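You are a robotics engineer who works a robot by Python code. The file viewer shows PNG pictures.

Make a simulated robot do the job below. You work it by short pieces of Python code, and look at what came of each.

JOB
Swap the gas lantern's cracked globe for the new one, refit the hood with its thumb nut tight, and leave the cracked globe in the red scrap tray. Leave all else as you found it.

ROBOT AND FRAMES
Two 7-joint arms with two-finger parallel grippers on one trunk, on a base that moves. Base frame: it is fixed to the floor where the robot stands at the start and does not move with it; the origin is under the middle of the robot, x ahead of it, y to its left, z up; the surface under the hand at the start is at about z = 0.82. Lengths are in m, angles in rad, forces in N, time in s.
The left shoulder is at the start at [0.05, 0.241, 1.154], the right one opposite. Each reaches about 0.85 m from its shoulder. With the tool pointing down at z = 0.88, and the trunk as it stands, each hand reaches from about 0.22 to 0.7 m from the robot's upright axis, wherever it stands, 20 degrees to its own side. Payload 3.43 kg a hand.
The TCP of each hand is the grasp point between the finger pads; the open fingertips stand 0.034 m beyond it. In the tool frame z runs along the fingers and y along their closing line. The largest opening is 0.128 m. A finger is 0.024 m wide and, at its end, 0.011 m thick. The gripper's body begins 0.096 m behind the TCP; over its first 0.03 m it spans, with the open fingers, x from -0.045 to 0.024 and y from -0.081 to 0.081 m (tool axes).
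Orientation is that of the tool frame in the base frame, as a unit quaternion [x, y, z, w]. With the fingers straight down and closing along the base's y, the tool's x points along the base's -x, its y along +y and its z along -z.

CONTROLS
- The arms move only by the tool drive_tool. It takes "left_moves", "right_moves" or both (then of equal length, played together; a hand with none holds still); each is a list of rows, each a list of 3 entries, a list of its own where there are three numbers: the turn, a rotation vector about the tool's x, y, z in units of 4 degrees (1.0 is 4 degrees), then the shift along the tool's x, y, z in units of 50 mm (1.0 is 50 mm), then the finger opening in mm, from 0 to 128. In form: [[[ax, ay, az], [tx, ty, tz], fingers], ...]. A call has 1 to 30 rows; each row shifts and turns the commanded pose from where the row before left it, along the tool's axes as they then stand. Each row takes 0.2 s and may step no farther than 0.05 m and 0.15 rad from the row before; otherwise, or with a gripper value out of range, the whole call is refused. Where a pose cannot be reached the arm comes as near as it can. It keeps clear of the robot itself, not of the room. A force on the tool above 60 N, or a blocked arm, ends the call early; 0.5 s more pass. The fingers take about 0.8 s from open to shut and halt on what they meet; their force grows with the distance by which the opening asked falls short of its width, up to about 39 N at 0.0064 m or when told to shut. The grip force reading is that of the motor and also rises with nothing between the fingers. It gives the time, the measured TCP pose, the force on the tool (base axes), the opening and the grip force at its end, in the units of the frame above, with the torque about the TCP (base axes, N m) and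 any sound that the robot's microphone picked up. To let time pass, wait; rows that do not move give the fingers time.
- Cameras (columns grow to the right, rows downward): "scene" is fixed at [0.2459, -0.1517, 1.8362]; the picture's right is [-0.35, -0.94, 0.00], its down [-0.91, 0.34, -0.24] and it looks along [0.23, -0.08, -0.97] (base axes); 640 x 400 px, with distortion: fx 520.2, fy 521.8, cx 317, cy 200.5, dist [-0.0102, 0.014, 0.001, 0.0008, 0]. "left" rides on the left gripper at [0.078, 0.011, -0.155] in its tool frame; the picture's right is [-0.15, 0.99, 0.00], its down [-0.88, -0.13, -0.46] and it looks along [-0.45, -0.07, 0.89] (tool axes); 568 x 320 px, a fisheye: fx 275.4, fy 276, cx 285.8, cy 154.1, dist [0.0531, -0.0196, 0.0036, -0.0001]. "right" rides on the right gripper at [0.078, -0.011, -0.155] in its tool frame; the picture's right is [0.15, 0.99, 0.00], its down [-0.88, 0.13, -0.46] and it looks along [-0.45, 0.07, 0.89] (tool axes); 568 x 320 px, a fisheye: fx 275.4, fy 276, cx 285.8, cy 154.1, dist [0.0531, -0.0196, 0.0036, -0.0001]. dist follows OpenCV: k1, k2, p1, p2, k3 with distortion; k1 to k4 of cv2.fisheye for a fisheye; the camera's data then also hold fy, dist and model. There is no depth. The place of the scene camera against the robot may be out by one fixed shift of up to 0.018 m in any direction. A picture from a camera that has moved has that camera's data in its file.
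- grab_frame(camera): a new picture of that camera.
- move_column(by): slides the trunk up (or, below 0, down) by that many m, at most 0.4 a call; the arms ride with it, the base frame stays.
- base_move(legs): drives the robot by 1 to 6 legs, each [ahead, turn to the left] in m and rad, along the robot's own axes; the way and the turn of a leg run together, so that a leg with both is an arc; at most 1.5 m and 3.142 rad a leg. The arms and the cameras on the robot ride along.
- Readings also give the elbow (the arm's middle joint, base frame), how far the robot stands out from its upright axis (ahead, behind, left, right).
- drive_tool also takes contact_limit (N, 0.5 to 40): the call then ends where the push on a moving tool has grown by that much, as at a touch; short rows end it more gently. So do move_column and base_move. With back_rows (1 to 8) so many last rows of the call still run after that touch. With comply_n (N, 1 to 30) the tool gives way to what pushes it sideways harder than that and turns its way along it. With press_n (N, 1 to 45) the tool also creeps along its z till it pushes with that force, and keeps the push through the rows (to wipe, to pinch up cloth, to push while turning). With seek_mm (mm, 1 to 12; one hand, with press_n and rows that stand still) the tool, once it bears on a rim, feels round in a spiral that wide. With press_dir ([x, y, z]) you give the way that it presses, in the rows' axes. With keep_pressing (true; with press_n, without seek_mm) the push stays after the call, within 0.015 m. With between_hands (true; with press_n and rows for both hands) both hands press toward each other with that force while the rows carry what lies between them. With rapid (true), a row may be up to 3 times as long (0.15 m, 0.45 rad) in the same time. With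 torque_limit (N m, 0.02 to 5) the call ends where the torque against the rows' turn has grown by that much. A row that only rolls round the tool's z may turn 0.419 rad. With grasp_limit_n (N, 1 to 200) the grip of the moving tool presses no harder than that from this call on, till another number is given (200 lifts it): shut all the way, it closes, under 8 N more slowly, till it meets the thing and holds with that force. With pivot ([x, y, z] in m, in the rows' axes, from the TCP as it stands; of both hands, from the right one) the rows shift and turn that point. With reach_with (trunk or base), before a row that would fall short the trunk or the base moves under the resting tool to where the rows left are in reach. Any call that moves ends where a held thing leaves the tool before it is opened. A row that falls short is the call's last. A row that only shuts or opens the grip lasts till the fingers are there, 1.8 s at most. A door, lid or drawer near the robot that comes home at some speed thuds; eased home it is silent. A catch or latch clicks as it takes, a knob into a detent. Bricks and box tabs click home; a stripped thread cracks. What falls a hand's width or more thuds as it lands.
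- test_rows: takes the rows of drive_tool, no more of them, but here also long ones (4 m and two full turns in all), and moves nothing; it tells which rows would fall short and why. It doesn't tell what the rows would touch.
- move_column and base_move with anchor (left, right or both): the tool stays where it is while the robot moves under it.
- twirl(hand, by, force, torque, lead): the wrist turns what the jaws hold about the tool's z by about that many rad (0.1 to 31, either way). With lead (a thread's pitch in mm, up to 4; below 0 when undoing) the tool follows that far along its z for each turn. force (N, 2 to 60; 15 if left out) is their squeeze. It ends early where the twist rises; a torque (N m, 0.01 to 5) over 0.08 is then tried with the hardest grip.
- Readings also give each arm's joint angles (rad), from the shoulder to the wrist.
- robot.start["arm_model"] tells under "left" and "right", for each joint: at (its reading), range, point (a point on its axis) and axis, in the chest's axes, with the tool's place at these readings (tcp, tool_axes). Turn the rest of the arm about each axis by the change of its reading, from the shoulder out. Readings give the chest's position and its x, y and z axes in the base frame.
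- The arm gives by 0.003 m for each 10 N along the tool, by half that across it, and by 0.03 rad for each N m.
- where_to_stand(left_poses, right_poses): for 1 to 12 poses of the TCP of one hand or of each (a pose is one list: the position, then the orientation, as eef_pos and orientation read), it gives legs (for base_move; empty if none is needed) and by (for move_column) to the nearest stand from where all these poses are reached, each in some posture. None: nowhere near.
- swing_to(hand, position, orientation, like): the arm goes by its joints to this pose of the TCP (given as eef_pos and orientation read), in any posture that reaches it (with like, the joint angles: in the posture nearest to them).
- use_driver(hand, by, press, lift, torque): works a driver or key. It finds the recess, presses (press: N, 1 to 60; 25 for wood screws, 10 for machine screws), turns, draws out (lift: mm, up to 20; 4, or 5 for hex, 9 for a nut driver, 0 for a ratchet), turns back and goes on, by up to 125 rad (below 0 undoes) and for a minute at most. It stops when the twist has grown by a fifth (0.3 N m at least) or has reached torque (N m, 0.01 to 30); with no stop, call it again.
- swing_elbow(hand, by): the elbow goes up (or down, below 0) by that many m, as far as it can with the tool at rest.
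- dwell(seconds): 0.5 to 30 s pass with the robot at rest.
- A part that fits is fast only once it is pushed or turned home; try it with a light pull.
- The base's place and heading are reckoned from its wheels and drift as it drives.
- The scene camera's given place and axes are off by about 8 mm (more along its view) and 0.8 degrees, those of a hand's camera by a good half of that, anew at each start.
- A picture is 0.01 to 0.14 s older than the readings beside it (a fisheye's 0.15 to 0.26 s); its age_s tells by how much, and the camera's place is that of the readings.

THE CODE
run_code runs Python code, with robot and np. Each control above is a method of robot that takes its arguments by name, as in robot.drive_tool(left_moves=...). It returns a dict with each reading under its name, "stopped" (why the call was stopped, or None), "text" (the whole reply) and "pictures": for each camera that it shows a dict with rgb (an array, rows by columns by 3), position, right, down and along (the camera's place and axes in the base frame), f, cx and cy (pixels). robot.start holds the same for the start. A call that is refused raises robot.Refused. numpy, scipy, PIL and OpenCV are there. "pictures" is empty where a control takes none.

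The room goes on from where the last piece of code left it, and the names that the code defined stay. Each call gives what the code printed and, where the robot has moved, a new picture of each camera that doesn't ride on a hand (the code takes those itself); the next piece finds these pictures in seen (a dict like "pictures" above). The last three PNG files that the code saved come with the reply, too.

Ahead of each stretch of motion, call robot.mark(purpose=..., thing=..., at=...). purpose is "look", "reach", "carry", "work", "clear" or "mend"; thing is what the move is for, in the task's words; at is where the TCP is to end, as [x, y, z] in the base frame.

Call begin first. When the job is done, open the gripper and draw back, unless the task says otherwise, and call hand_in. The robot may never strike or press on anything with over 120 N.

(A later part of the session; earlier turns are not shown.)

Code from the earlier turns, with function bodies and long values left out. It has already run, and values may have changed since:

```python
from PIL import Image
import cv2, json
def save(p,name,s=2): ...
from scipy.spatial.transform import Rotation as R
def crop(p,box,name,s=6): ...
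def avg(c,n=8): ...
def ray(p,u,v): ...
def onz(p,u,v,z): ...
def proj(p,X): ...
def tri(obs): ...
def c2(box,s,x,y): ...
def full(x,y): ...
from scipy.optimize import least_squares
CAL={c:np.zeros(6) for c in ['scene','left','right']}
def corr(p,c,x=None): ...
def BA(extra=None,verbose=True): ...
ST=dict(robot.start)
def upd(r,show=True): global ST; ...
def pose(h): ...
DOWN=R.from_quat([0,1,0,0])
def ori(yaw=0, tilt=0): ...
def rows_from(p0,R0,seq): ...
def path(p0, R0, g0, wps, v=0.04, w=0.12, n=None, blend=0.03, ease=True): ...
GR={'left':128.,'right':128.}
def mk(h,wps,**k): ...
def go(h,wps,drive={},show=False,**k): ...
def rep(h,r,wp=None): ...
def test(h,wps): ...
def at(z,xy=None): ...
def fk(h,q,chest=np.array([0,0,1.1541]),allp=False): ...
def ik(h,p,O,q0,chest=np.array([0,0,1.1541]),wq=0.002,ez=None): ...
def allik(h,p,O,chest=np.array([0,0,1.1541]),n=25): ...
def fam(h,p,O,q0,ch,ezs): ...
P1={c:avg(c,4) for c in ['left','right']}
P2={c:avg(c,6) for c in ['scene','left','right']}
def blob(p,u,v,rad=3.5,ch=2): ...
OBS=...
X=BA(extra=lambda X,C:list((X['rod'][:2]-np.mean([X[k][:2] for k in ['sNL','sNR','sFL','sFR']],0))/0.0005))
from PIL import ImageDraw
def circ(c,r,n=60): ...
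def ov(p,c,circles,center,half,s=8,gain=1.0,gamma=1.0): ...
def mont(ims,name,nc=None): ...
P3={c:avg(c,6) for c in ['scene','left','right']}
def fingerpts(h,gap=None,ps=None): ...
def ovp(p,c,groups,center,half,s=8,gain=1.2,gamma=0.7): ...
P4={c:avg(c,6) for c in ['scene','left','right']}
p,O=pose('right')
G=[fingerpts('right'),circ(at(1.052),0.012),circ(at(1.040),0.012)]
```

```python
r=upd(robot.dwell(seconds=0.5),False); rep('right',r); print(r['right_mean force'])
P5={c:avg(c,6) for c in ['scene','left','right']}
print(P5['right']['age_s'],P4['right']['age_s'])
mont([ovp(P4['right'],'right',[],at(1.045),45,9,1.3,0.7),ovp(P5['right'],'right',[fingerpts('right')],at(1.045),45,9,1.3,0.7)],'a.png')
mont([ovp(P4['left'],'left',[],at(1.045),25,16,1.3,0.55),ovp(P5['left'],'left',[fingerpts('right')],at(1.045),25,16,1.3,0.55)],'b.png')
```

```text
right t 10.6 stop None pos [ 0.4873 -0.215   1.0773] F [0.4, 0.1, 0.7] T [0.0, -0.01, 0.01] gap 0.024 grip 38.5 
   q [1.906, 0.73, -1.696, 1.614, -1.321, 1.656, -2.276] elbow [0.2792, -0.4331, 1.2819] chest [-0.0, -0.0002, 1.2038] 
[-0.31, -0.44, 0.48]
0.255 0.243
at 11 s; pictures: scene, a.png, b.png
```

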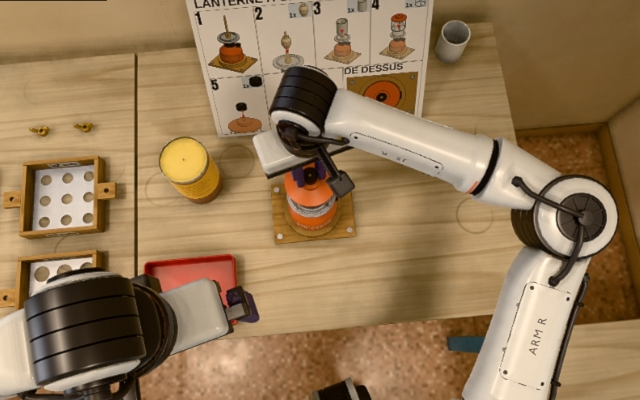

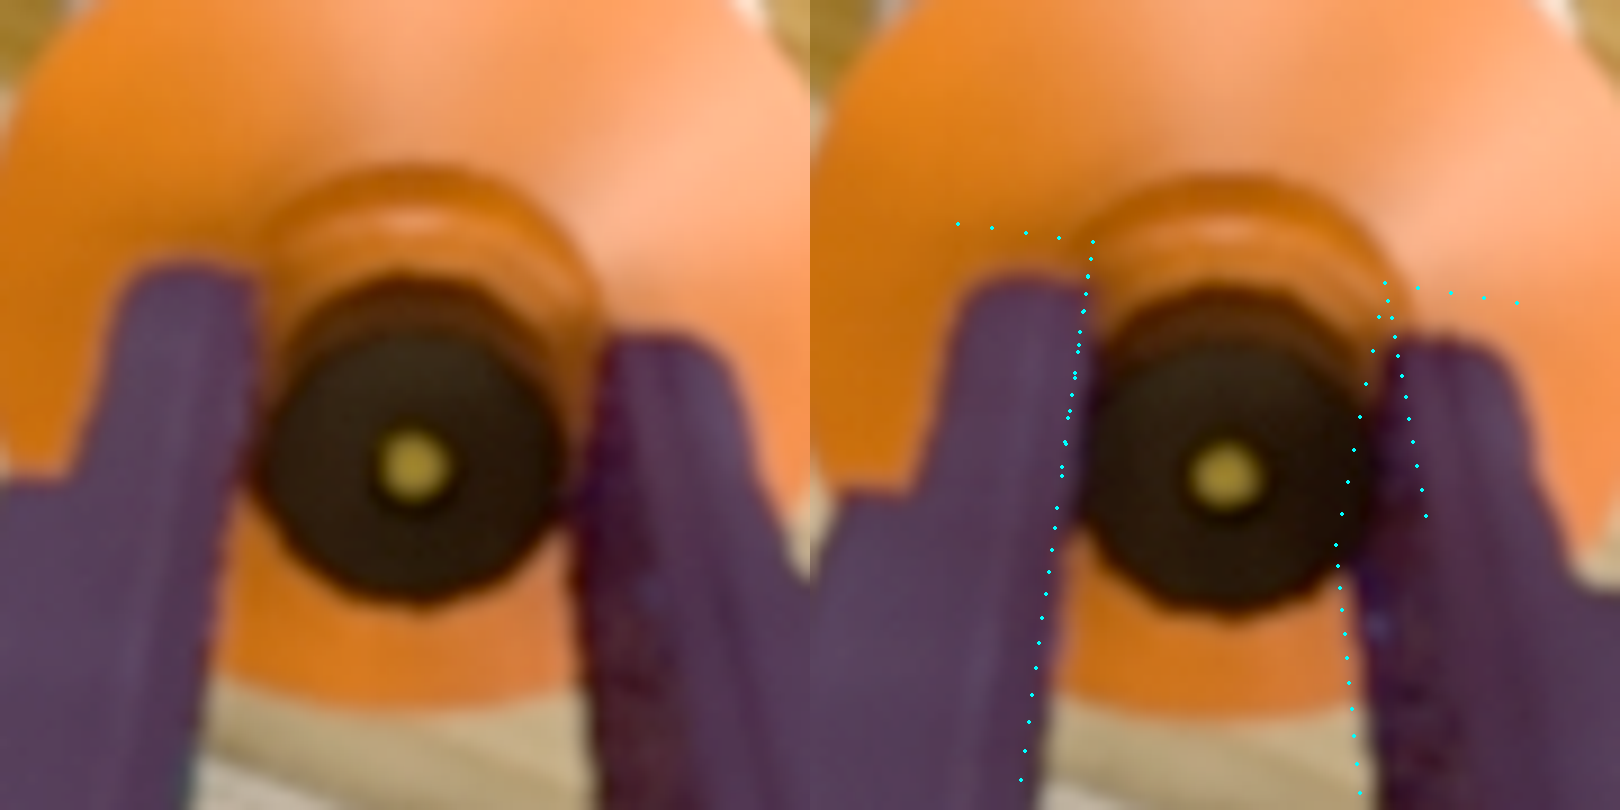

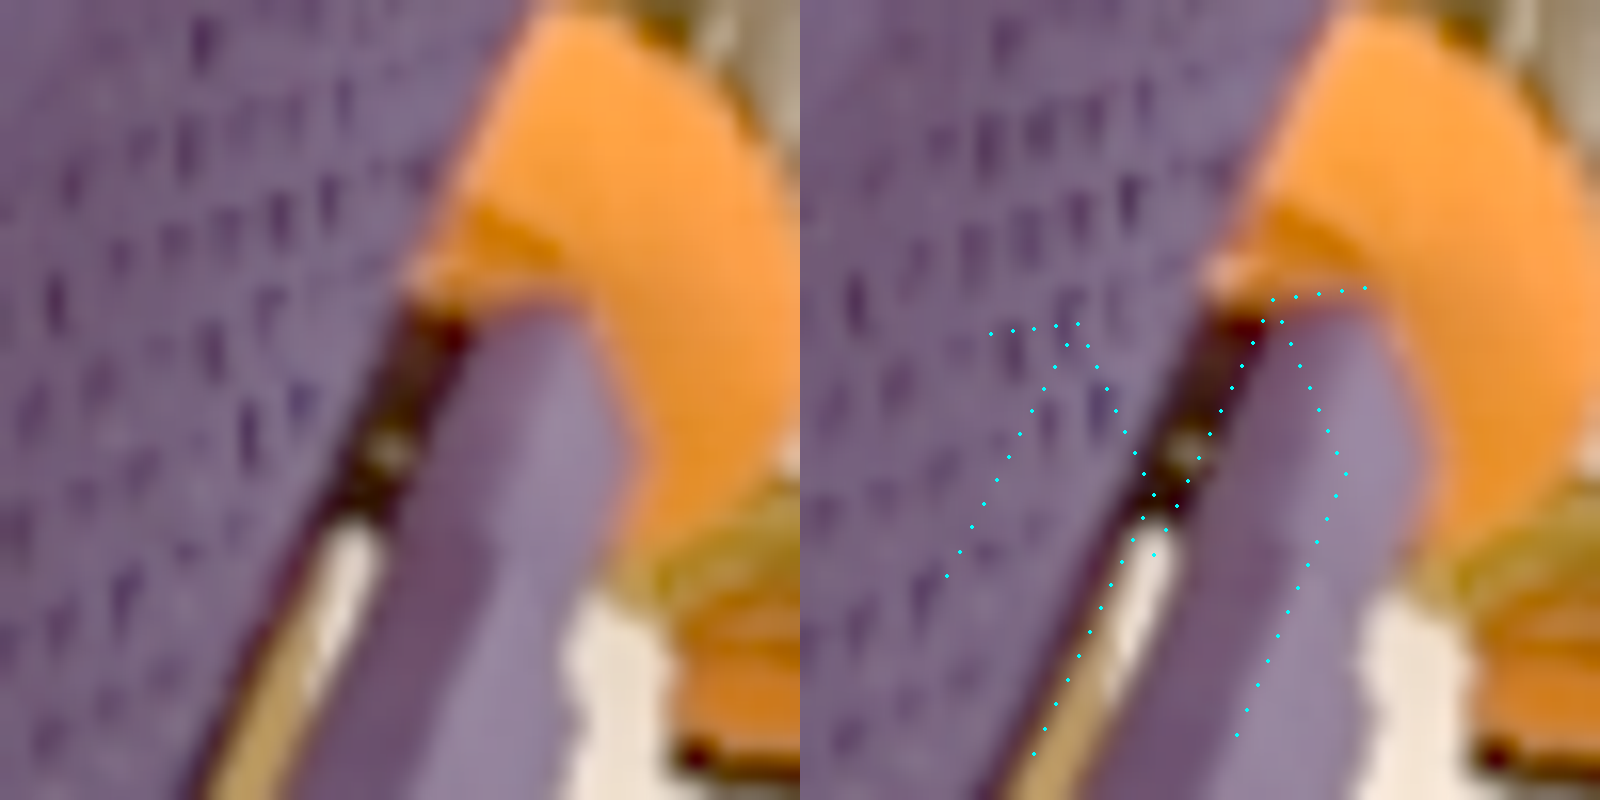

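```python
r=upd(robot.twirl(hand='right',by=-31,force=20,torque=0.6,lead=-1.0))
P6={c:avg(c,6) for c in ['scene','left','right']}
G=[fingerpts('right'),circ(at(1.052),0.012),circ(at(1.040),0.012)]
mont([ovp(P6['right'],'right',G,at(1.045),60,7),ovp(P6['left'],'left',G,at(1.045),35,12)],'a.png')
```

```text
t: 46.7
left_eef_pos: [0.3044, -0.0161, 1.2606]
left_orientation: [-0.001, 1.0, -0.002, 0.0]
left_contact_force: [-0.2, -0.2, 0.6]
left_mean force: [-0.13, 0.13, 0.17]
left_wrist_torque: [-0.03, -0.02, 0.04]
left_finger_gap: 0.1283
left_grasp_force: 0.0
left_joint angles: [2.154, 0.127, -1.237, 1.543, -0.962, 1.932, -1.508]
left_elbow: [0.305, 0.2616, 1.377]
right_eef_pos: [0.4865, -0.2152, 1.0772]
right_orientation: [0.641, 0.768, -0.002, 0.002]
right_contact_force: [-0.8, -0.1, -0.7]
right_mean force: [-0.07, 0.09, -0.17]
right_wrist_torque: [-0.01, 0.02, -0.01]
right_finger_gap: 0.0381
right_grasp_force: 0.0
right_joint angles: [1.728, 0.728, -1.443, 1.616, -1.443, 1.796, -0.841]
right_elbow: [0.2914, -0.4327, 1.2455]
trunk travel left (down, up): [-0.375, 0.026]
robot x, y, heading: [0.0012, -0.0017, 0.002]
stands out: [0.554, 0.28, 0.323, 0.498]
chest position: [-0.0, -0.0002, 1.2038]
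chest axes: [[1.0, 0.0, 0.0], [0.0, 1.0, 0.0], [0.0, 0.0, 1.0]]
fingers rolled: -4.817
strokes: 4
stopped: the twist at the wrist rose to the torque asked for
at 47 s; pictures: scene, a.png
```

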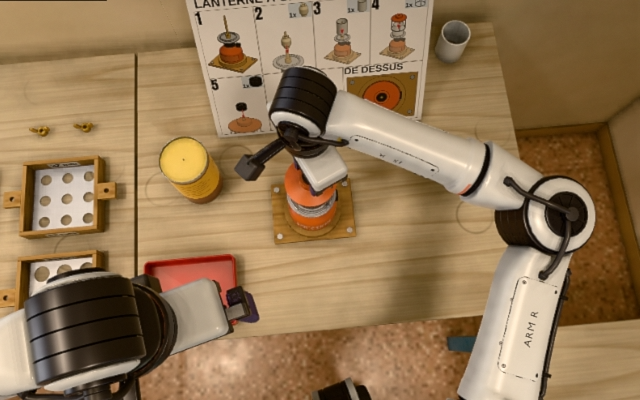

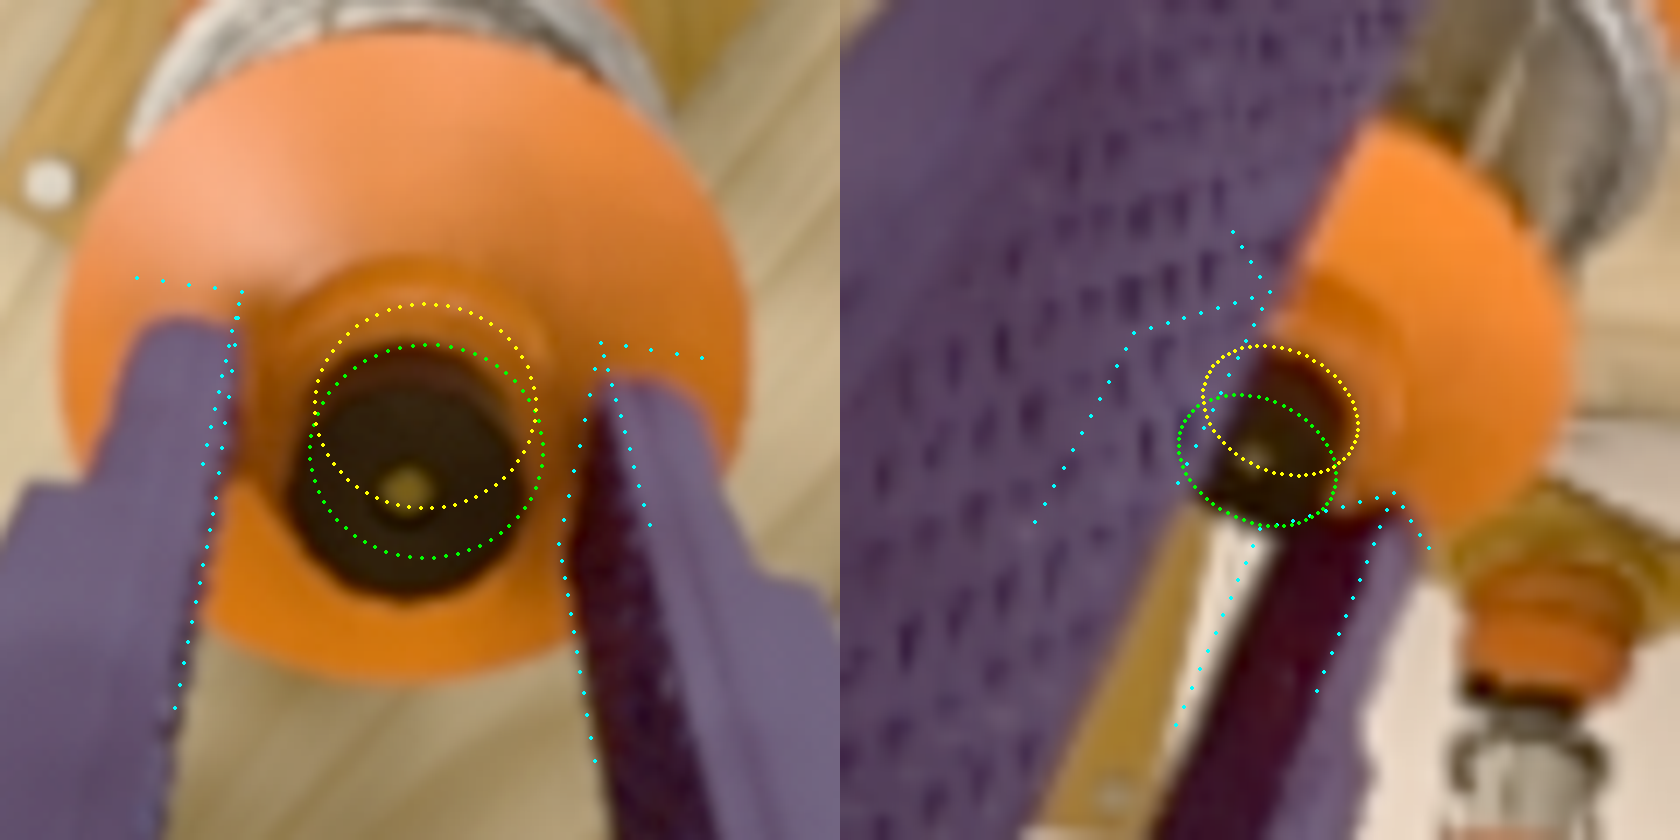

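```python
OBS=[o for o in OBS if o[2] is not P1['right']]
for c,p,ks in [('right',P5['right'],['rod','sNL','sFR']),('right',P6['right'],['rod','sNL','sFL','sNR','sFR'])]:
    for k in ks:
        u0,v0=proj(corr(p,c),X[k])[0]; print(k,u0,v0)
save(P6['right'],'b.png',2.5); save(P5['right'],'c.png',2.5)
mont([ovp(PP['left'],'left',[],at(1.02),35,9,1.3,0.55) for PP in (P2,P3,P6)],'a.png')
```

```text
rod 286.1430057761024 138.47879833937986
sNL 340.86464269113424 67.22555562312283
sFR 232.4063412563662 86.59144122017305
rod 289.44433225747 136.9972685041707
sNL 286.82316785525575 18.93546934261883
sFL 339.98108464722446 55.899687675231746
sNR 237.44341985890122 95.55537626023391
sFR 288.33612644594496 126.88136605149114
at 47 s; pictures: b.png, c.png, a.png
```

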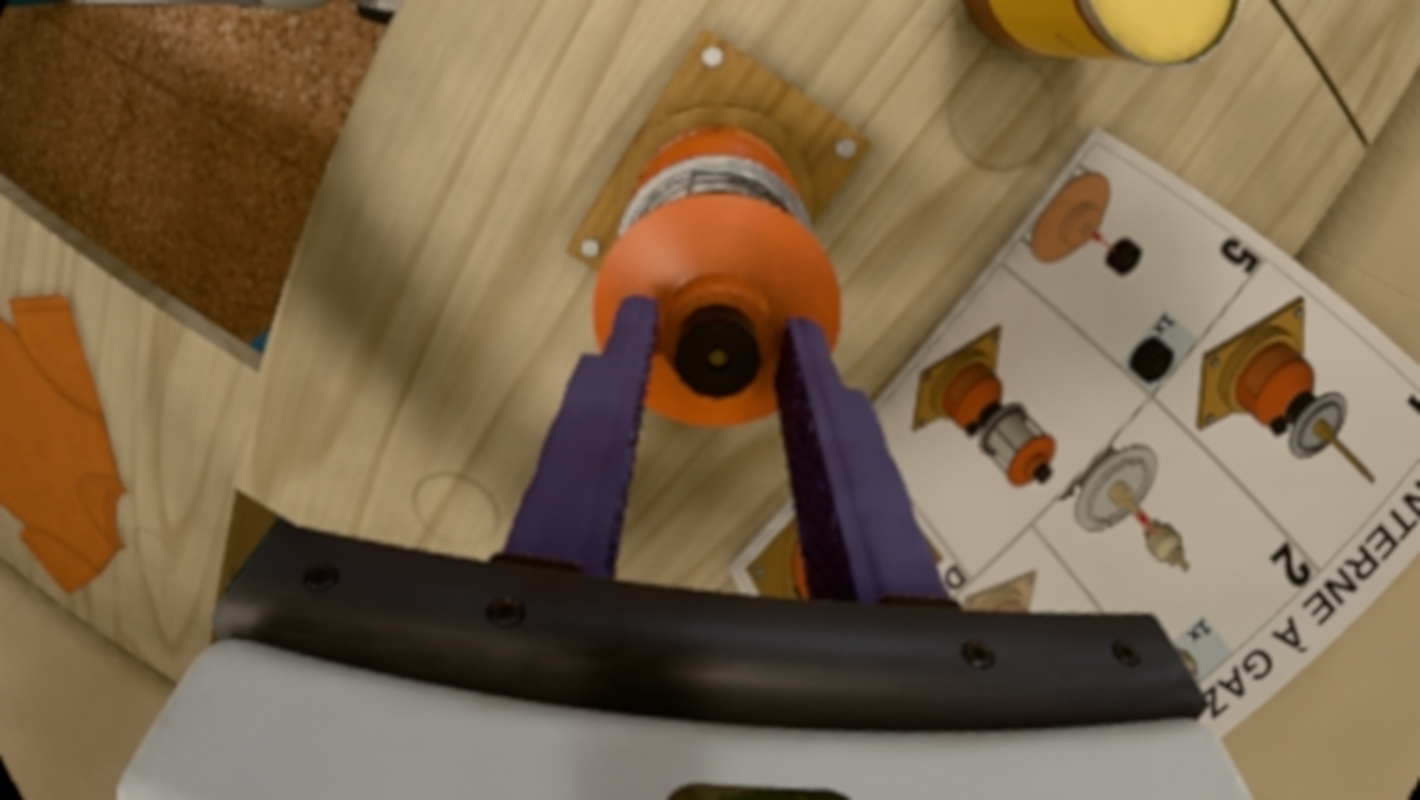

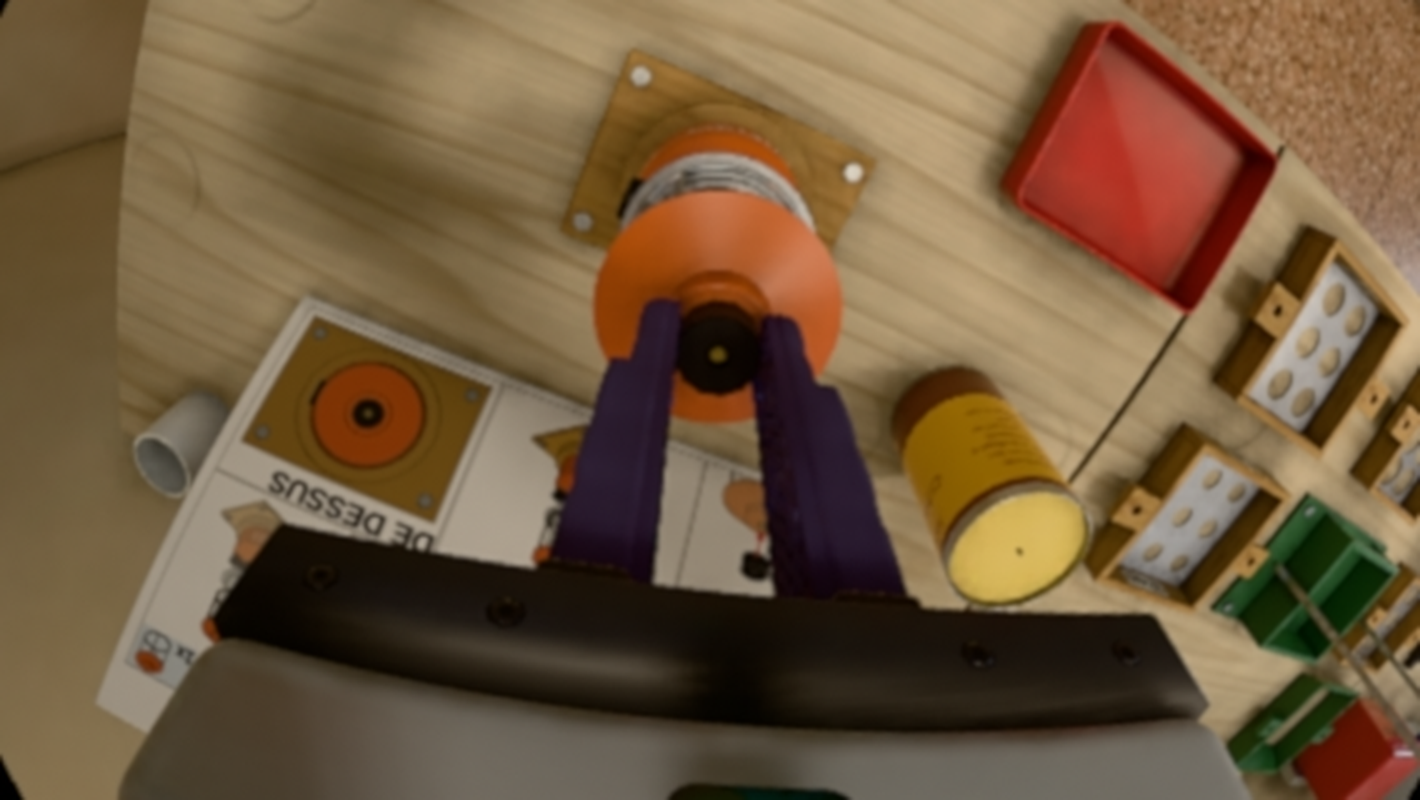

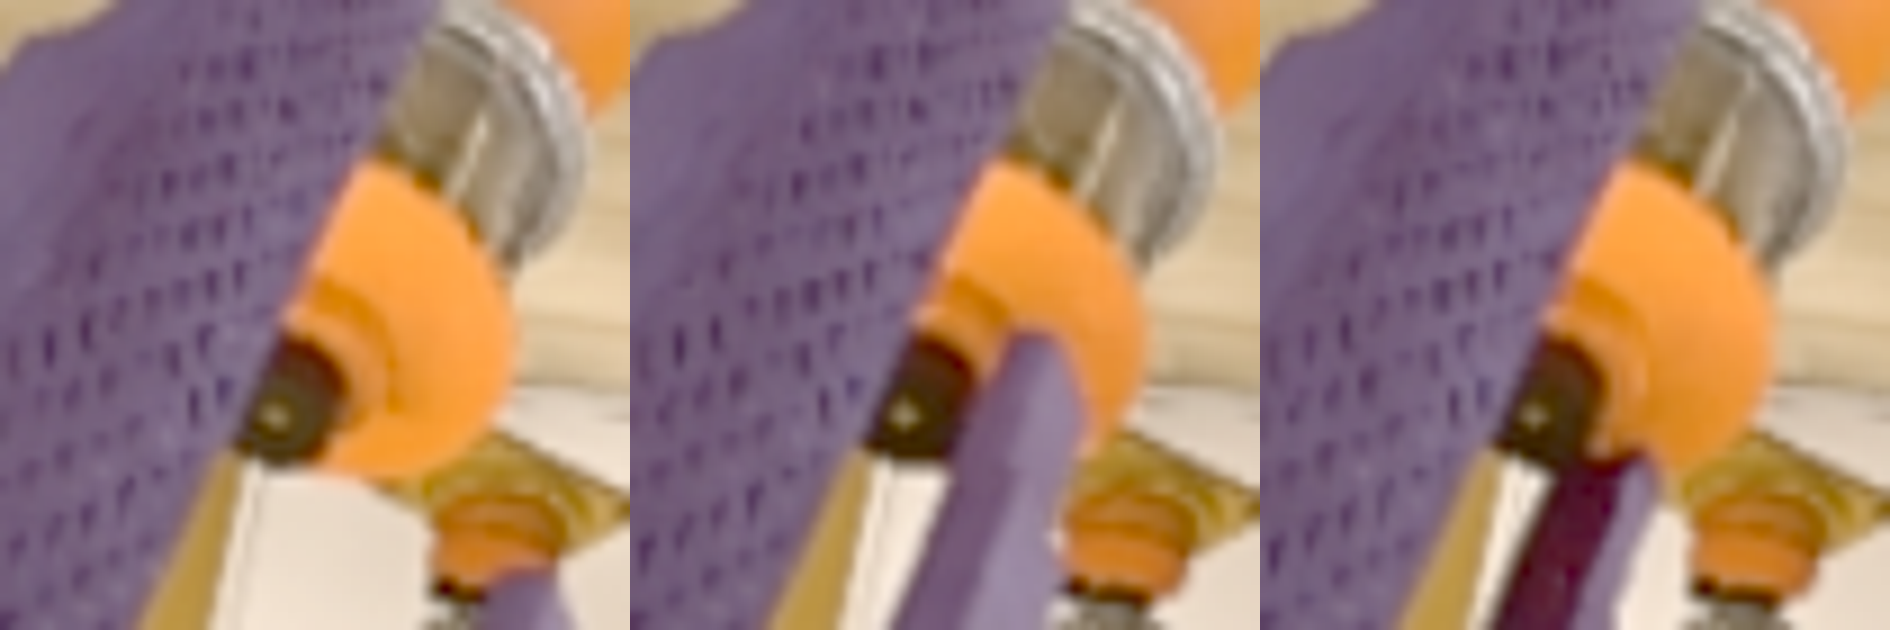

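```python
def addb(k,c,p,uv,rad=None,s=0.35):
    u,v=blob(p,uv[0],uv[1],rad or (4.5 if k=='rod' else 5),1 if k=='rod' else 2); OBS.append((k,c,p,u,v,s)); print(k,np.round([u,v],2))
for k,uv in dict(rod=(718,355),sNL=(854,173),sNR=(640,76),sFR=(582,221)).items(): addb(k,'right',P5['right'],full(*uv))
for k,uv in dict(rod=(717,358),sNL=(712,56),sNR=(590,247),sFL=(846,148)).items(): addb(k,'right',P6['right'],full(*uv))
OBS+=[('candle','right',P5['right'],*full(1019,551),0.6),('seam','right',P5['right'],*full(1285,146),1),('tab2','right',P5['right'],*full(1137,510),.8)]
PN={}
def BA(extra=None,verbose=True):
    names=sorted({o[0] for o in OBS}); cams=['scene','left','right']
    pics=[]
    for o in OBS:
        if o[1]!='scene' and not any(o[2] is q for q in pics): pics.append(o[2])
    pi=[next((i for i,q in enumerate(pics) if q is o[2]),-1) for o in OBS]
    X0=[X[k] if k in X else tri([(corr(p,c),u,v) for n,c,p,u,v,s in OBS if n==k])[0] for k in names]
    nP=len(pics); o0=18+6*nP
    def res(x):
        C={c:x[6*i:6*i+6] for i,c in enumerate(cams)}; N=x[18:o0].reshape(-1,6); X=dict(zip(names,x[o0:].reshape(-1,3)))
        r=[]; cache={}
        for (n,c,p,u,v,s),i in zip(OBS,pi):
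            if id(p) not in cache: cache[id(p)]=corr(p,c,C[c]+(N[i] if i>=0 else 0))
            r+=list((proj(cache[id(p)],X[n])[0]-[u,v])/s)
        r+=list(C['scene'][:3]/0.011)+list(C['scene'][3:]/0.010)
        for c in ['left','right']: r+=list(C[c][:3]/0.003)+list(C[c][3:]/0.006)
        r+=list((N[:,:3]/0.0007).ravel())+list((N[:,3:]/0.002).ravel())
        zs=[X[k][2] for k in ['sNL','sFL','sFR','sNR']]; r+=list((np.array(zs)-np.mean(zs))/0.0005)
        r+=[(X['seam'][2]-X['corner'][2])/0.002,(X['trayFR'][2]-X['trayFL'][2])/0.002]
        r+=list((X['rod'][:2]-np.mean([X[k][:2] for k in ['sNL','sNR','sFL','sFR']],0))/0.0005)
        if extra: r+=extra(X,C)
        return np.array(r)
    s=least_squares(res,np.concatenate([CAL[c] for c in cams]+[np.zeros(6*nP)]+X0),x_scale=0.01,loss='soft_l1',f_scale=2,max_nfev=25)
    for i,c in enumerate(cams): CAL[c]=s.x[6*i:6*i+6]
    N=s.x[18:o0].reshape(-1,6)
    Xn=dict(zip(names,s.x[o0:].reshape(-1,3)))
    if verbose:
        print('cost',s.cost,{c:np.round(CAL[c],4) for c in cams}); print(N)
        for k in names: print(k,np.round(Xn[k],4),[tuple(np.round(proj(corr(p,c,CAL[c]+(N[i] if i>=0 else 0)),Xn[n])[0]-[u,v],1)) for (n,c,p,u,v,s_),i in zip(OBS,pi) if n==k])
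    return Xn
X=BA()
```

```text
rod [286.7  141.44]
sNL [340.87  68.6 ]
sNR [255.9   29.78]
sFR [232.51  88.16]
rod [286.57 142.61]
sNL [284.48  22.09]
sNR [235.44  98.71]
sFL [337.91  58.64]
cost 14.998012577291481 {'scene': array([-0.0037, -0.0023,  0.021 ,  0.012 , -0.0104, -0.0047]), 'left': array([-0.    ,  0.0004, -0.0021, -0.0013, -0.0001,  0.0082]), 'right': array([-0.0019, -0.0044, -0.0009, -0.0006,  0.0027, -0.0007])}
[[-0.      0.0003 -0.     -0.0008  0.0003  0.0005]
 [-0.0002  0.     -0.0001 -0.0002 -0.0009  0.0011]
 [ 0.0002 -0.      0.      0.0001  0.0009 -0.0003]
 [-0.      0.0005 -0.     -0.0008  0.0001 -0.0015]
 [-0.0001 -0.0009 -0.0001  0.0011 -0.0006  0.0001]
 [ 0.0001 -0.0002  0.      0.0003  0.0005  0.0007]]
candle [ 0.6148 -0.027   0.9636] [(-0.1, 0.1), (-0.0, 0.0), (-0.1, -0.3), (-0.0, 0.2)]
corner [ 0.1571 -0.5706  0.8147] [(-0.3, -0.6), (-0.3, -0.5), (-0.3, -0.3)]
rod [ 0.4859 -0.2158  1.0522] [(0.0, 0.1), (-0.1, -0.0), (-0.1, -0.0), (-0.0, 0.2), (0.1, 0.2), (-0.0, -0.2), (-0.0, -0.0)]
sFL [ 0.548  -0.1625  0.8284] [(0.0, 0.1), (0.0, -0.0), (0.3, 0.2), (-0.0, 0.1)]
sFR [ 0.5136 -0.2932  0.8284] [(-0.0, -0.0), (0.2, -0.1), (-0.1, 0.1), (-0.0, 0.0)]
sNL [ 0.4579 -0.1388  0.8285] [(0.1, -0.1), (0.0, 0.1), (0.1, -0.1), (-0.1, -0.0), (-0.1, -0.1), (0.1, -0.0), (0.1, -0.1)]
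sNR [ 0.4232 -0.2694  0.8284] [(0.1, 0.0), (-0.0, 0.0), (-0.0, 0.1), (-0.0, -0.0), (0.0, 0.0), (0.0, -0.0), (0.1, -0.1)]
seam [0.3562 0.1813 0.8148] [(-0.2, -0.1), (0.5, 0.7), (0.4, -1.2), (0.4, 0.6), (-0.7, -0.3)]
tab [0.5197 0.3751 0.8493] [(0.1, -0.2), (0.1, 0.4), (0.1, -0.4)]
tab2 [0.653  0.1478 0.8525] [(-0.5, -0.1), (0.0, 0.1), (-0.5, -0.3), (0.2, -0.1), (-0.1, 0.1)]
trayFL [0.4897 0.1123 0.8524] [(0.5, -0.2), (0.8, 0.5), (0.0, -0.2)]
trayFR [ 0.449  -0.0435  0.8529] [(-1.4, 0.3), (-1.1, 0.3), (-0.7, -0.5)]
at 47 s; pictures: none, as the robot has not moved
```

```python
AX=X['rod'][:2].copy()
def zoom(p,u,v,half,s,gain=1.5,gamma=0.5):
    a=(np.clip(p['rgb']/255*gain,0,1)**gamma*255).astype(np.uint8)
    M=np.array([[1/s,0,u-half],[0,1/s,v-half]]); return Image.fromarray(cv2.warpAffine(a,M,(2*half*s,2*half*s),flags=cv2.INTER_CUBIC|cv2.WARP_INVERSE_MAP))
mont([zoom(P5['right'],286.7,141.44,32,12),zoom(P6['right'],286.57,142.61,32,12)],'a.png')
from scipy.ndimage import map_coordinates
for p,(u,v) in [(P5['right'],(286.7,141.44)),(P6['right'],(286.57,142.61))]:
    g=p['rgb'][...,0].astype(float); t=np.arange(-36,34,1.0)
    print(np.round(np.mean([map_coordinates(g,[v+t,np.full_like(t,u+d)],order=1) for d in(-1,0,1)],0)).astype(int))
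```

```text
[169 162 143 122 115 118 124 139 154 158 150 141 136 126 101  67  44  39
  40  39  35  28  23  22  21  20  19  18  17  16  15  15  24  46  70  87
  94  88  69  40  17   9  11  12  13  13  13  13  14  15  20  40  76 112
 135 143 144 144 145 146 146 144 142 140 136 130 126 124 124 124]
[166 162 153 144 142 144 148 156 158 151 140 132 128 117  93  62  41  35
  35  35  32  27  24  23  23  22  21  20  19  19  19  18  23  36  53  65
  69  66  54  35  18  12  15  18  19  19  19  18  18  19  23  42  79 118
 145 157 160 162 163 164 165 163 157 144 127 114 108 106 107 108]
at 47 s; pictures: a.png
```

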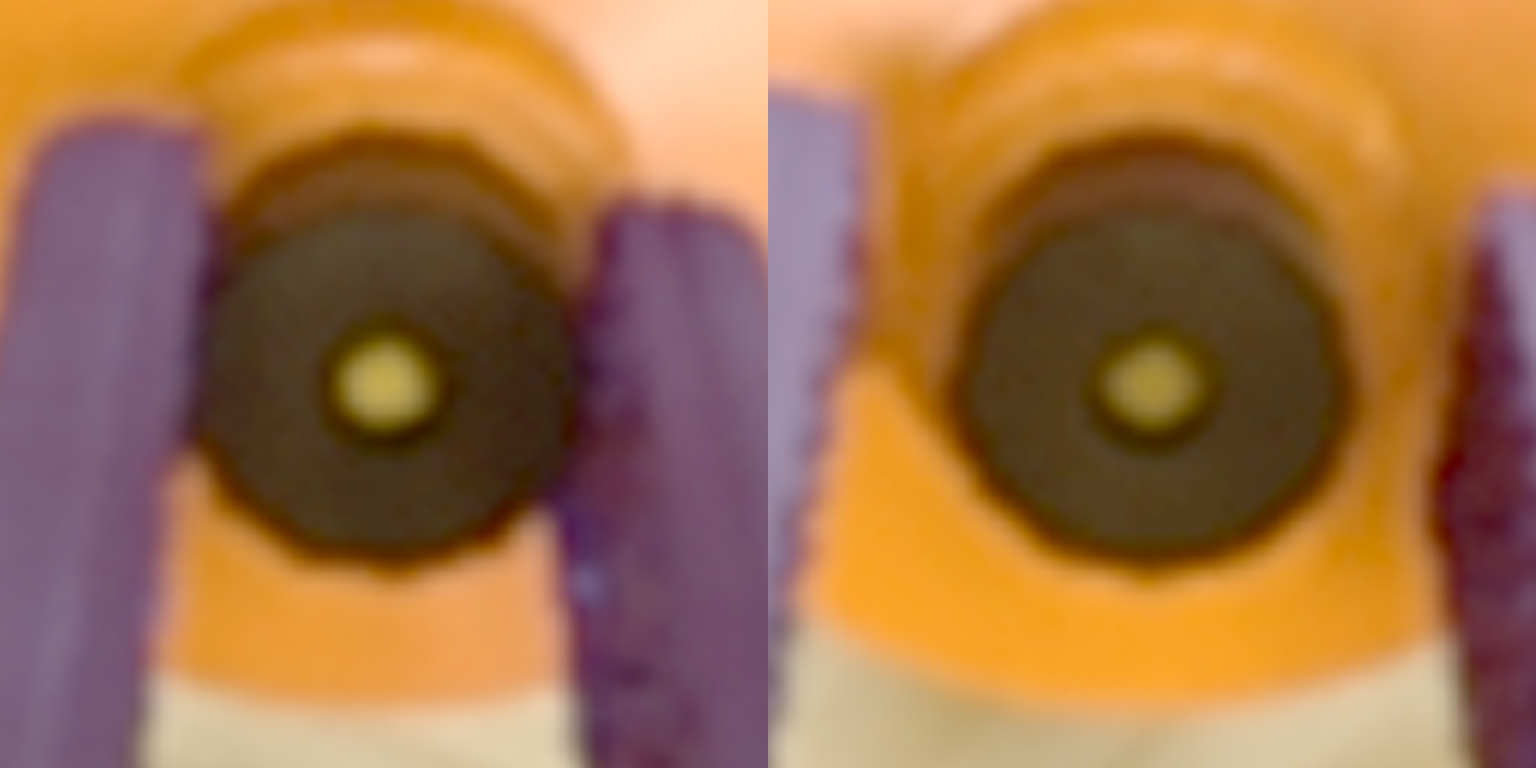

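```python
def roll(h,ang,g,n=None,dz=0,drive={},still=0):
    n=n or max(1,int(np.ceil(abs(ang)/0.4)))
    rows=[[[0,0,float(ang/n/np.radians(4))],[0,0,float(dz/n/0.05)],g] for _ in range(n)]+[[[0,0,0],[0,0,0],g]]*still
    r=upd(robot.drive_tool(**{h+'_moves':rows},**drive),False); GR[h]=g; return r
def brief(h,r):
    p,O=pose(h); xa=O.apply([1,0,0])
    print('t',r['t'],r['stopped'],p,'yaw',round(float(np.arctan2(xa[1],xa[0])),3),'F',r.get(h+'_mean force',r[h+'_contact_force']),'T',r[h+'_wrist_torque'],'gap',r[h+'_finger_gap'],'grip',r[h+'_grasp_force'],'j7',r[h+'_joint angles'][6],[l for l in r['text'].split('\n') if 'sound' in l or 'heard' in l])
r=roll('right',0,0,n=1,still=2,drive=dict(grasp_limit_n=200)); brief('right',r)
for a in [-0.06,-0.12]:
    r=roll('right',a,0,n=2,drive=dict(torque_limit=0.9)); brief('right',r)
```

```text
t 47.9 None [ 0.4865 -0.2152  1.0772] yaw 1.751 F [0.0, -0.03, 0.23] T [0.01, -0.02, 0.01] gap 0.0232 grip 39.4 j7 -0.841 []
t 48.6 None [ 0.4866 -0.2154  1.0772] yaw 1.789 F [-0.3, -0.4, 0.2] T [0.02, 0.0, -0.63] gap 0.0232 grip 38.7 j7 -0.881 []
t 49.5 None [ 0.4866 -0.2154  1.0772] yaw 1.912 F [-1.2, -1.8, -0.1] T [0.01, 0.0, -0.49] gap 0.0232 grip 39.2 j7 -1.004 []
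at 49 s; pictures: scene
```

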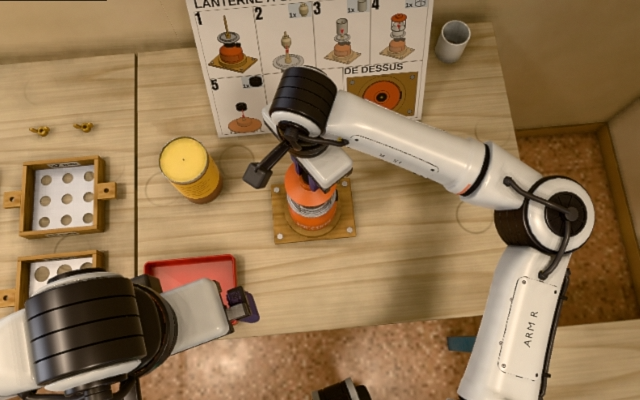

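```python
PA=avg('right',4)
r=roll('right',-0.5,0,n=3,drive=dict(torque_limit=0.5)); brief('right',r)
PB=avg('right',4)
mont([zoom(PA,286.6,142.5,45,9),zoom(PB,286.6,142.5,45,9)],'a.png')
```

```text
t 50.4 None [ 0.4867 -0.2153  1.0773] yaw 2.428 F [-1.1, -1.7, 0.7] T [0.02, -0.03, -0.13] gap 0.0232 grip 38.7 j7 -1.515 []
at 50 s; pictures: scene, a.png
```

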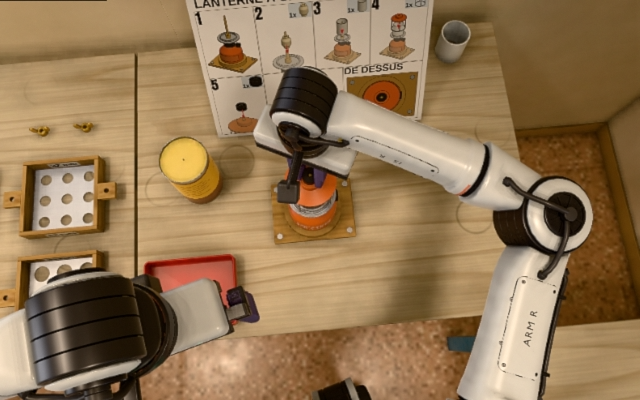

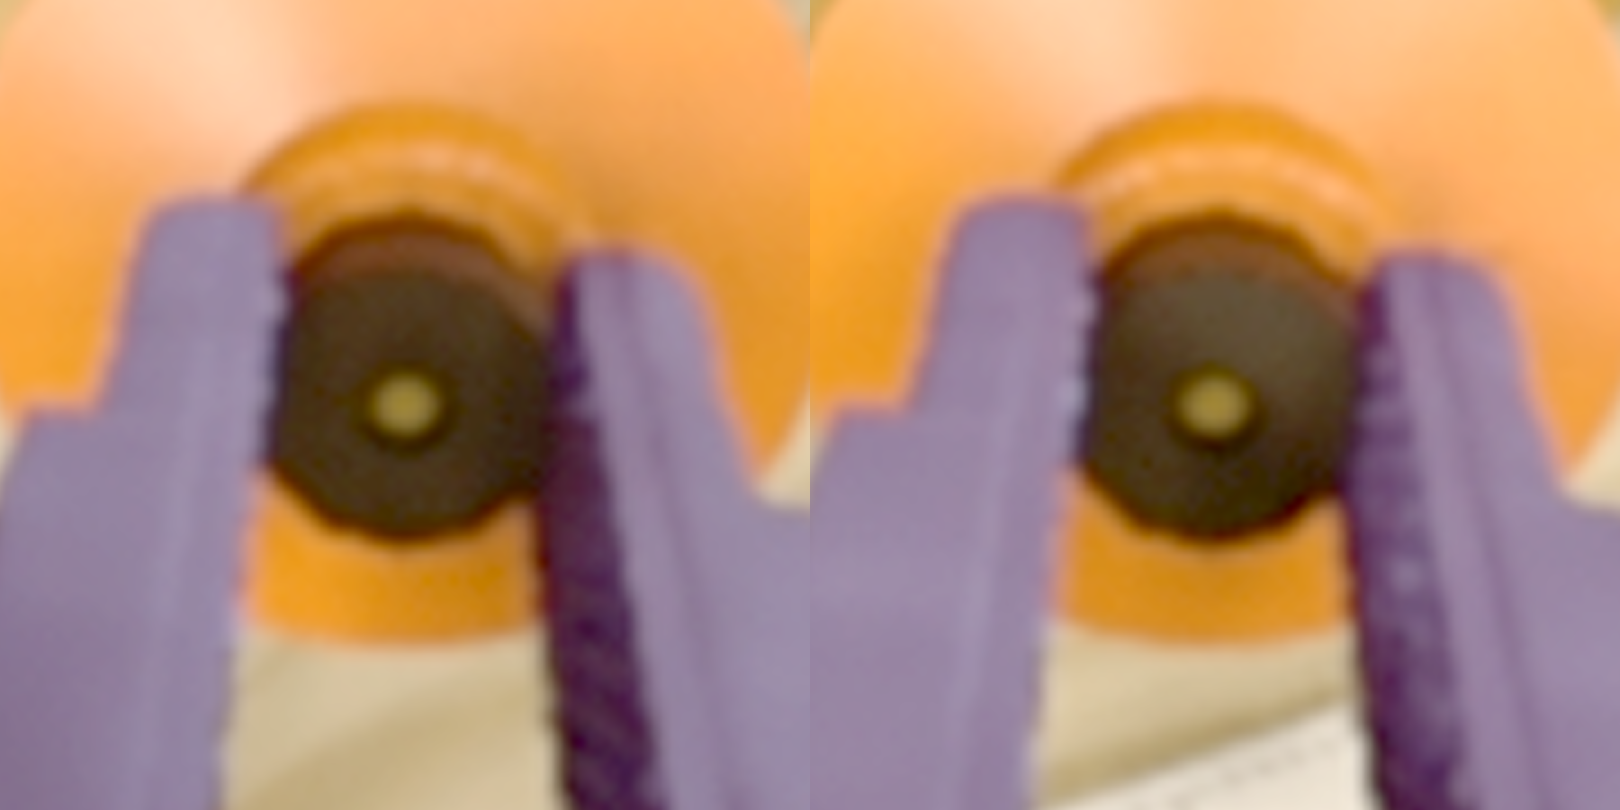

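```python
def rr(ang,g,dz=0,n=None):
    n=n or max(1,int(np.ceil(abs(ang)/0.41)))
    return [[[0,0,float(ang/n/np.radians(4))],[0,0,float(dz/n/0.05)],g] for _ in range(n)]
def hold(g,n=1): return [[[0,0,0],[0,0,0],g] for _ in range(n)]
def drv(h,rows,**k):
    r=upd(robot.drive_tool(**{h+'_moves':rows},**k),False); GR[h]=rows[-1][2]; brief(h,r); return r
r=drv('right',rr(-1.3,0,-0.0013)+hold(0,2))
```

```text
t 52.2 None [ 0.4869 -0.2149  1.0774] yaw -2.553 F [-1.0, 0.28, -0.67] T [0.06, -0.04, -0.01] gap 0.0232 grip 39.7 j7 -2.817 []
at 52 s; pictures: scene
```

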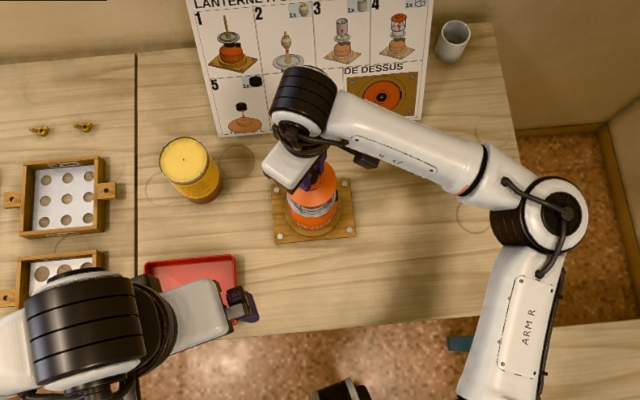

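```python
r=drv('right',hold(33)+rr(5.6,33,0.0011)+hold(0))
r=drv('right',rr(-5.6,0,-0.0024)+hold(0,2))
PA=avg('right',4)
mont([zoom(PB,286.6,142.5,45,9),zoom(PA,286.6,142.5,45,9)],'a.png')
```

```text
t 56.8 None [ 0.4869 -0.2139  1.0784] yaw -1.869 F [-1.1, 1.1, 0.1] T [0.01, 0.09, -0.03] gap 0.0233 grip 39.1 j7 2.74 []
t 60.1 None [ 0.4872 -0.2154  1.0791] yaw -2.547 F [-0.7, 1.99, -6.28] T [0.06, -0.01, -0.03] gap 0.0232 grip 39.1 j7 -2.829 []
at 60 s; pictures: scene, a.png
```

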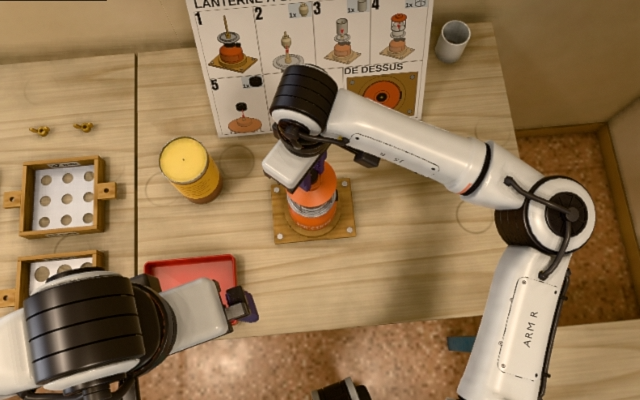

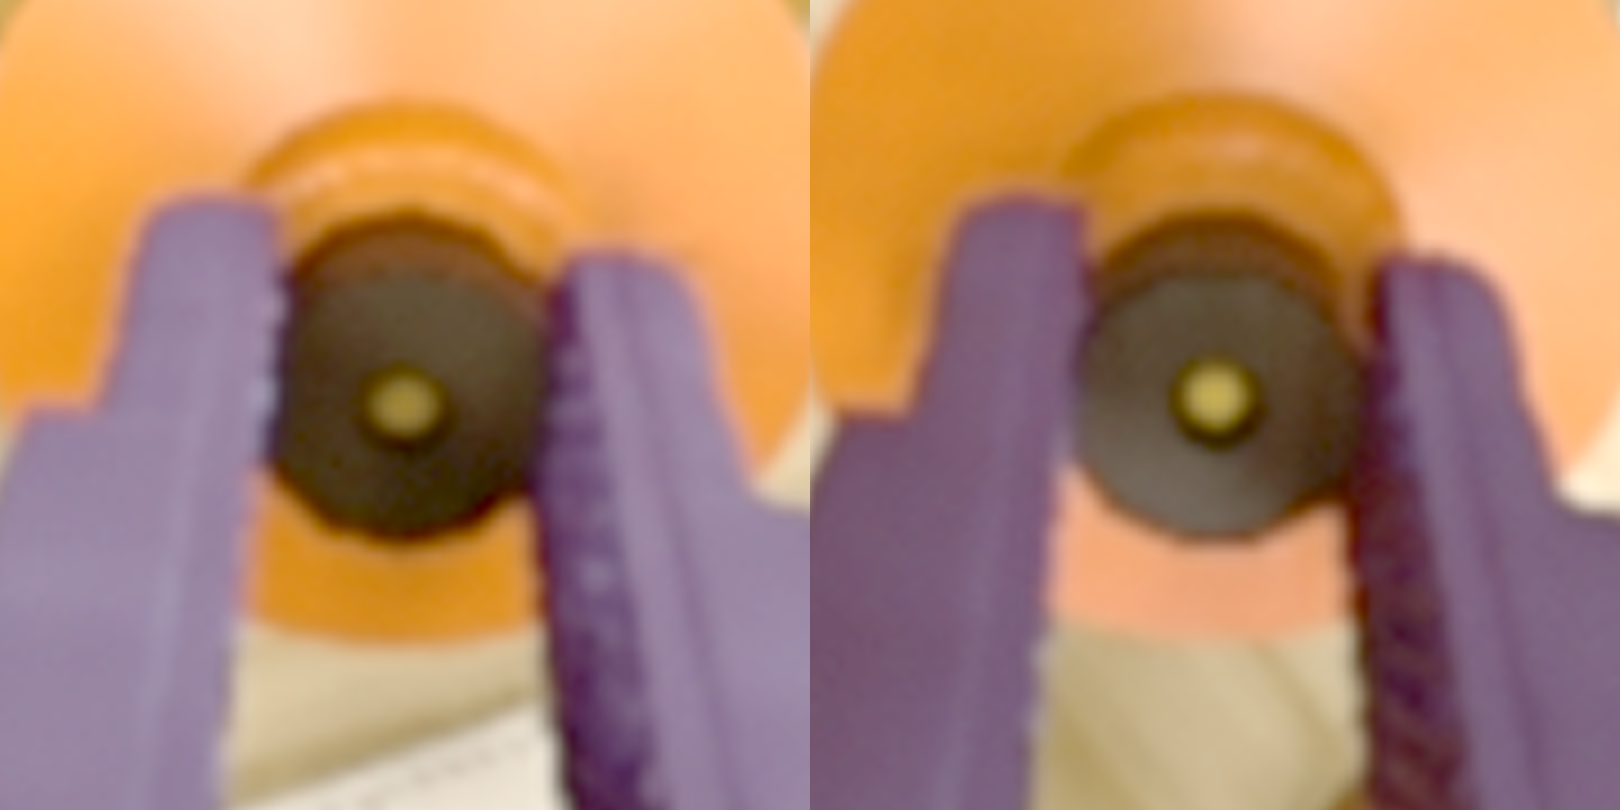

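```python
strokes=1
for i in range(4):
    r=drv('right',hold(33)+rr(5.6,33,0.0016)+hold(0)+rr(-5.6,0,-0.0024)[:14])
    strokes+=1
    fz=r['right_contact_force'][2]
    if r['stopped'] or fz>-2.0: break
PA=avg('right',4)
mont([zoom(PB,286.6,142.5,45,9),zoom(PA,286.6,142.5,45,9)],'a.png'); print(strokes)
```

```text
t 68.4 None [ 0.4863 -0.2142  1.08  ] yaw -2.555 F [-1.2, 1.1, -4.0] T [0.19, -0.02, -0.01] gap 0.0233 grip 38.7 j7 -2.822 []
t 76.5 None [ 0.4863 -0.2151  1.0828] yaw -2.555 F [0.0, 0.4, -0.4] T [0.0, 0.01, 0.03] gap 0.0233 grip 39.1 j7 -2.822 []
3
at 76 s; pictures: scene, a.png
```

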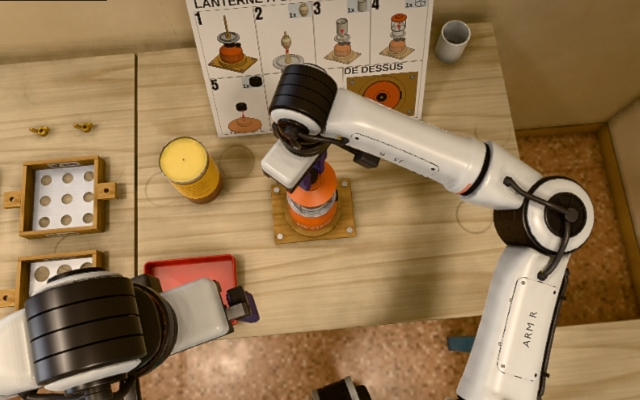

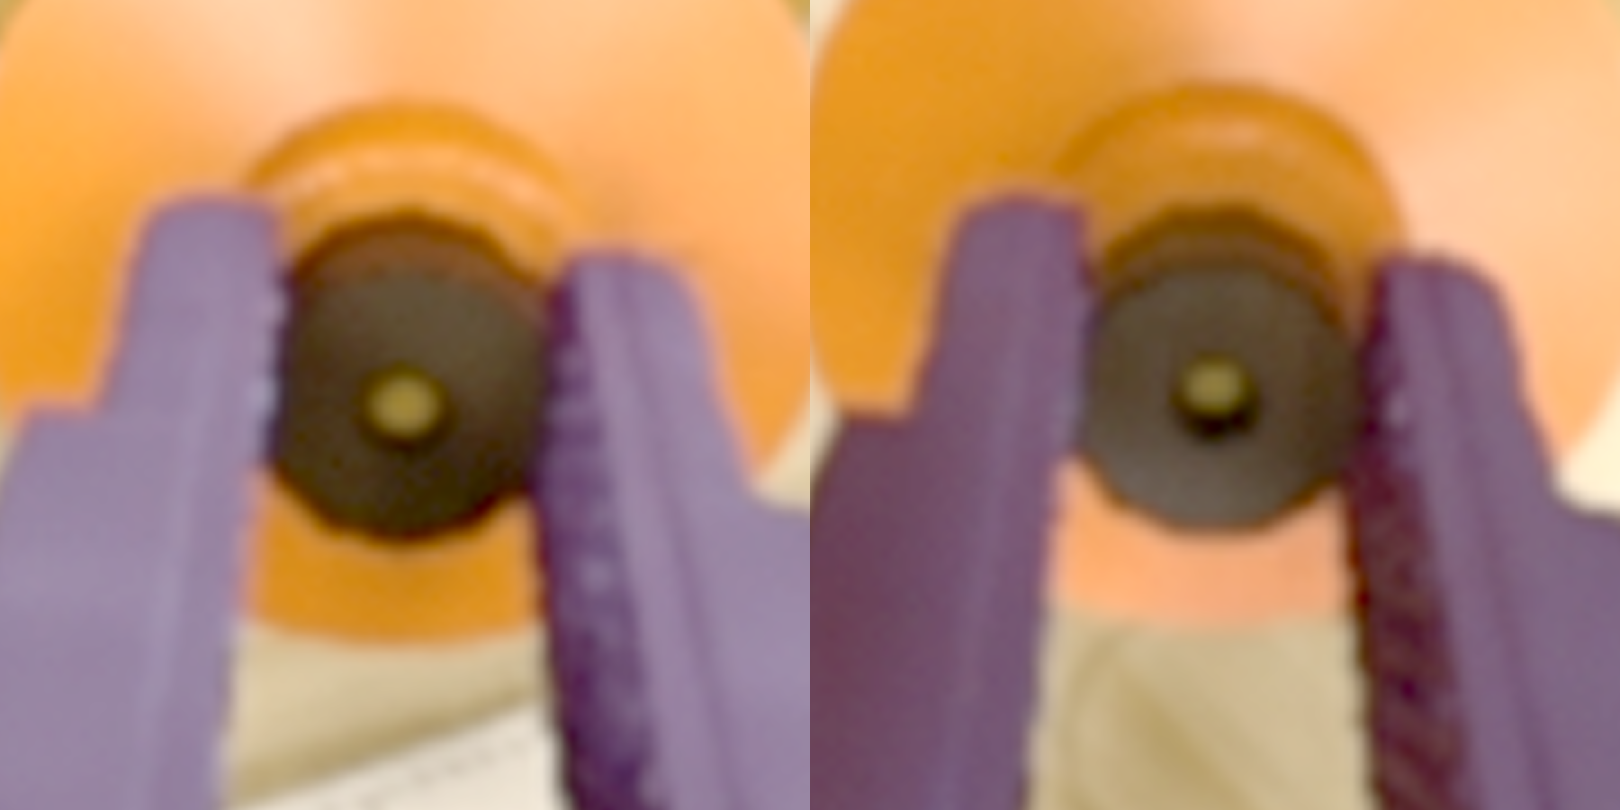

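```python
NUT=np.array([0.365,-0.30])
robot.mark(purpose='carry',thing='thumb nut',at=list(at(0.851,NUT)))
pn0,On0=pose('right'); print(pn0,On0.as_quat())
r=go('right',[(pn0+[0,0,0.022],On0,0)],v=0.008,drive=dict(contact_limit=7))
PA=avg('right',4)
mont([zoom(PA,286.6,132.5,55,8)],'a.png')
test('right',[([0.40,-0.275,1.10],ori(22),0),(at(1.0,NUT),ori(20),0),(at(0.85,NUT),ori(20),0)])
```

```text
[ 0.4863 -0.2151  1.0828] [-0.2891  0.9573  0.001   0.001 ]
right t 77.4 stop stopped in row 2 (right hand): the force on the tool changed by as much as was asked; the commanded pose now lies on the row's line, as far along as the tool got pos [ 0.4863 -0.2151  1.0828] F [-1.8, 0.4, 0.1] T [-0.01, 0.01, 0.03] gap 0.0233 grip 38.9 
   q [1.737, 0.723, -1.431, 1.604, -1.435, 1.815, -2.819] elbow [0.2913, -0.4335, 1.2435] chest [0.0015, 0.0001, 1.2006] ('err mm', array([  0.,   0., -22.]), 'deg', array([-0.14,  0.08,  0.  ]))
   > right joints allow a turn about the tool's z of: [5.934, -0.175]
   > stopped in row 2 (right hand): the force on the tool changed by as much as was asked; the commanded pose now lies on the row's line, as far along as the tool got
every row is in reach
at 77 s; pictures: scene, a.png
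```

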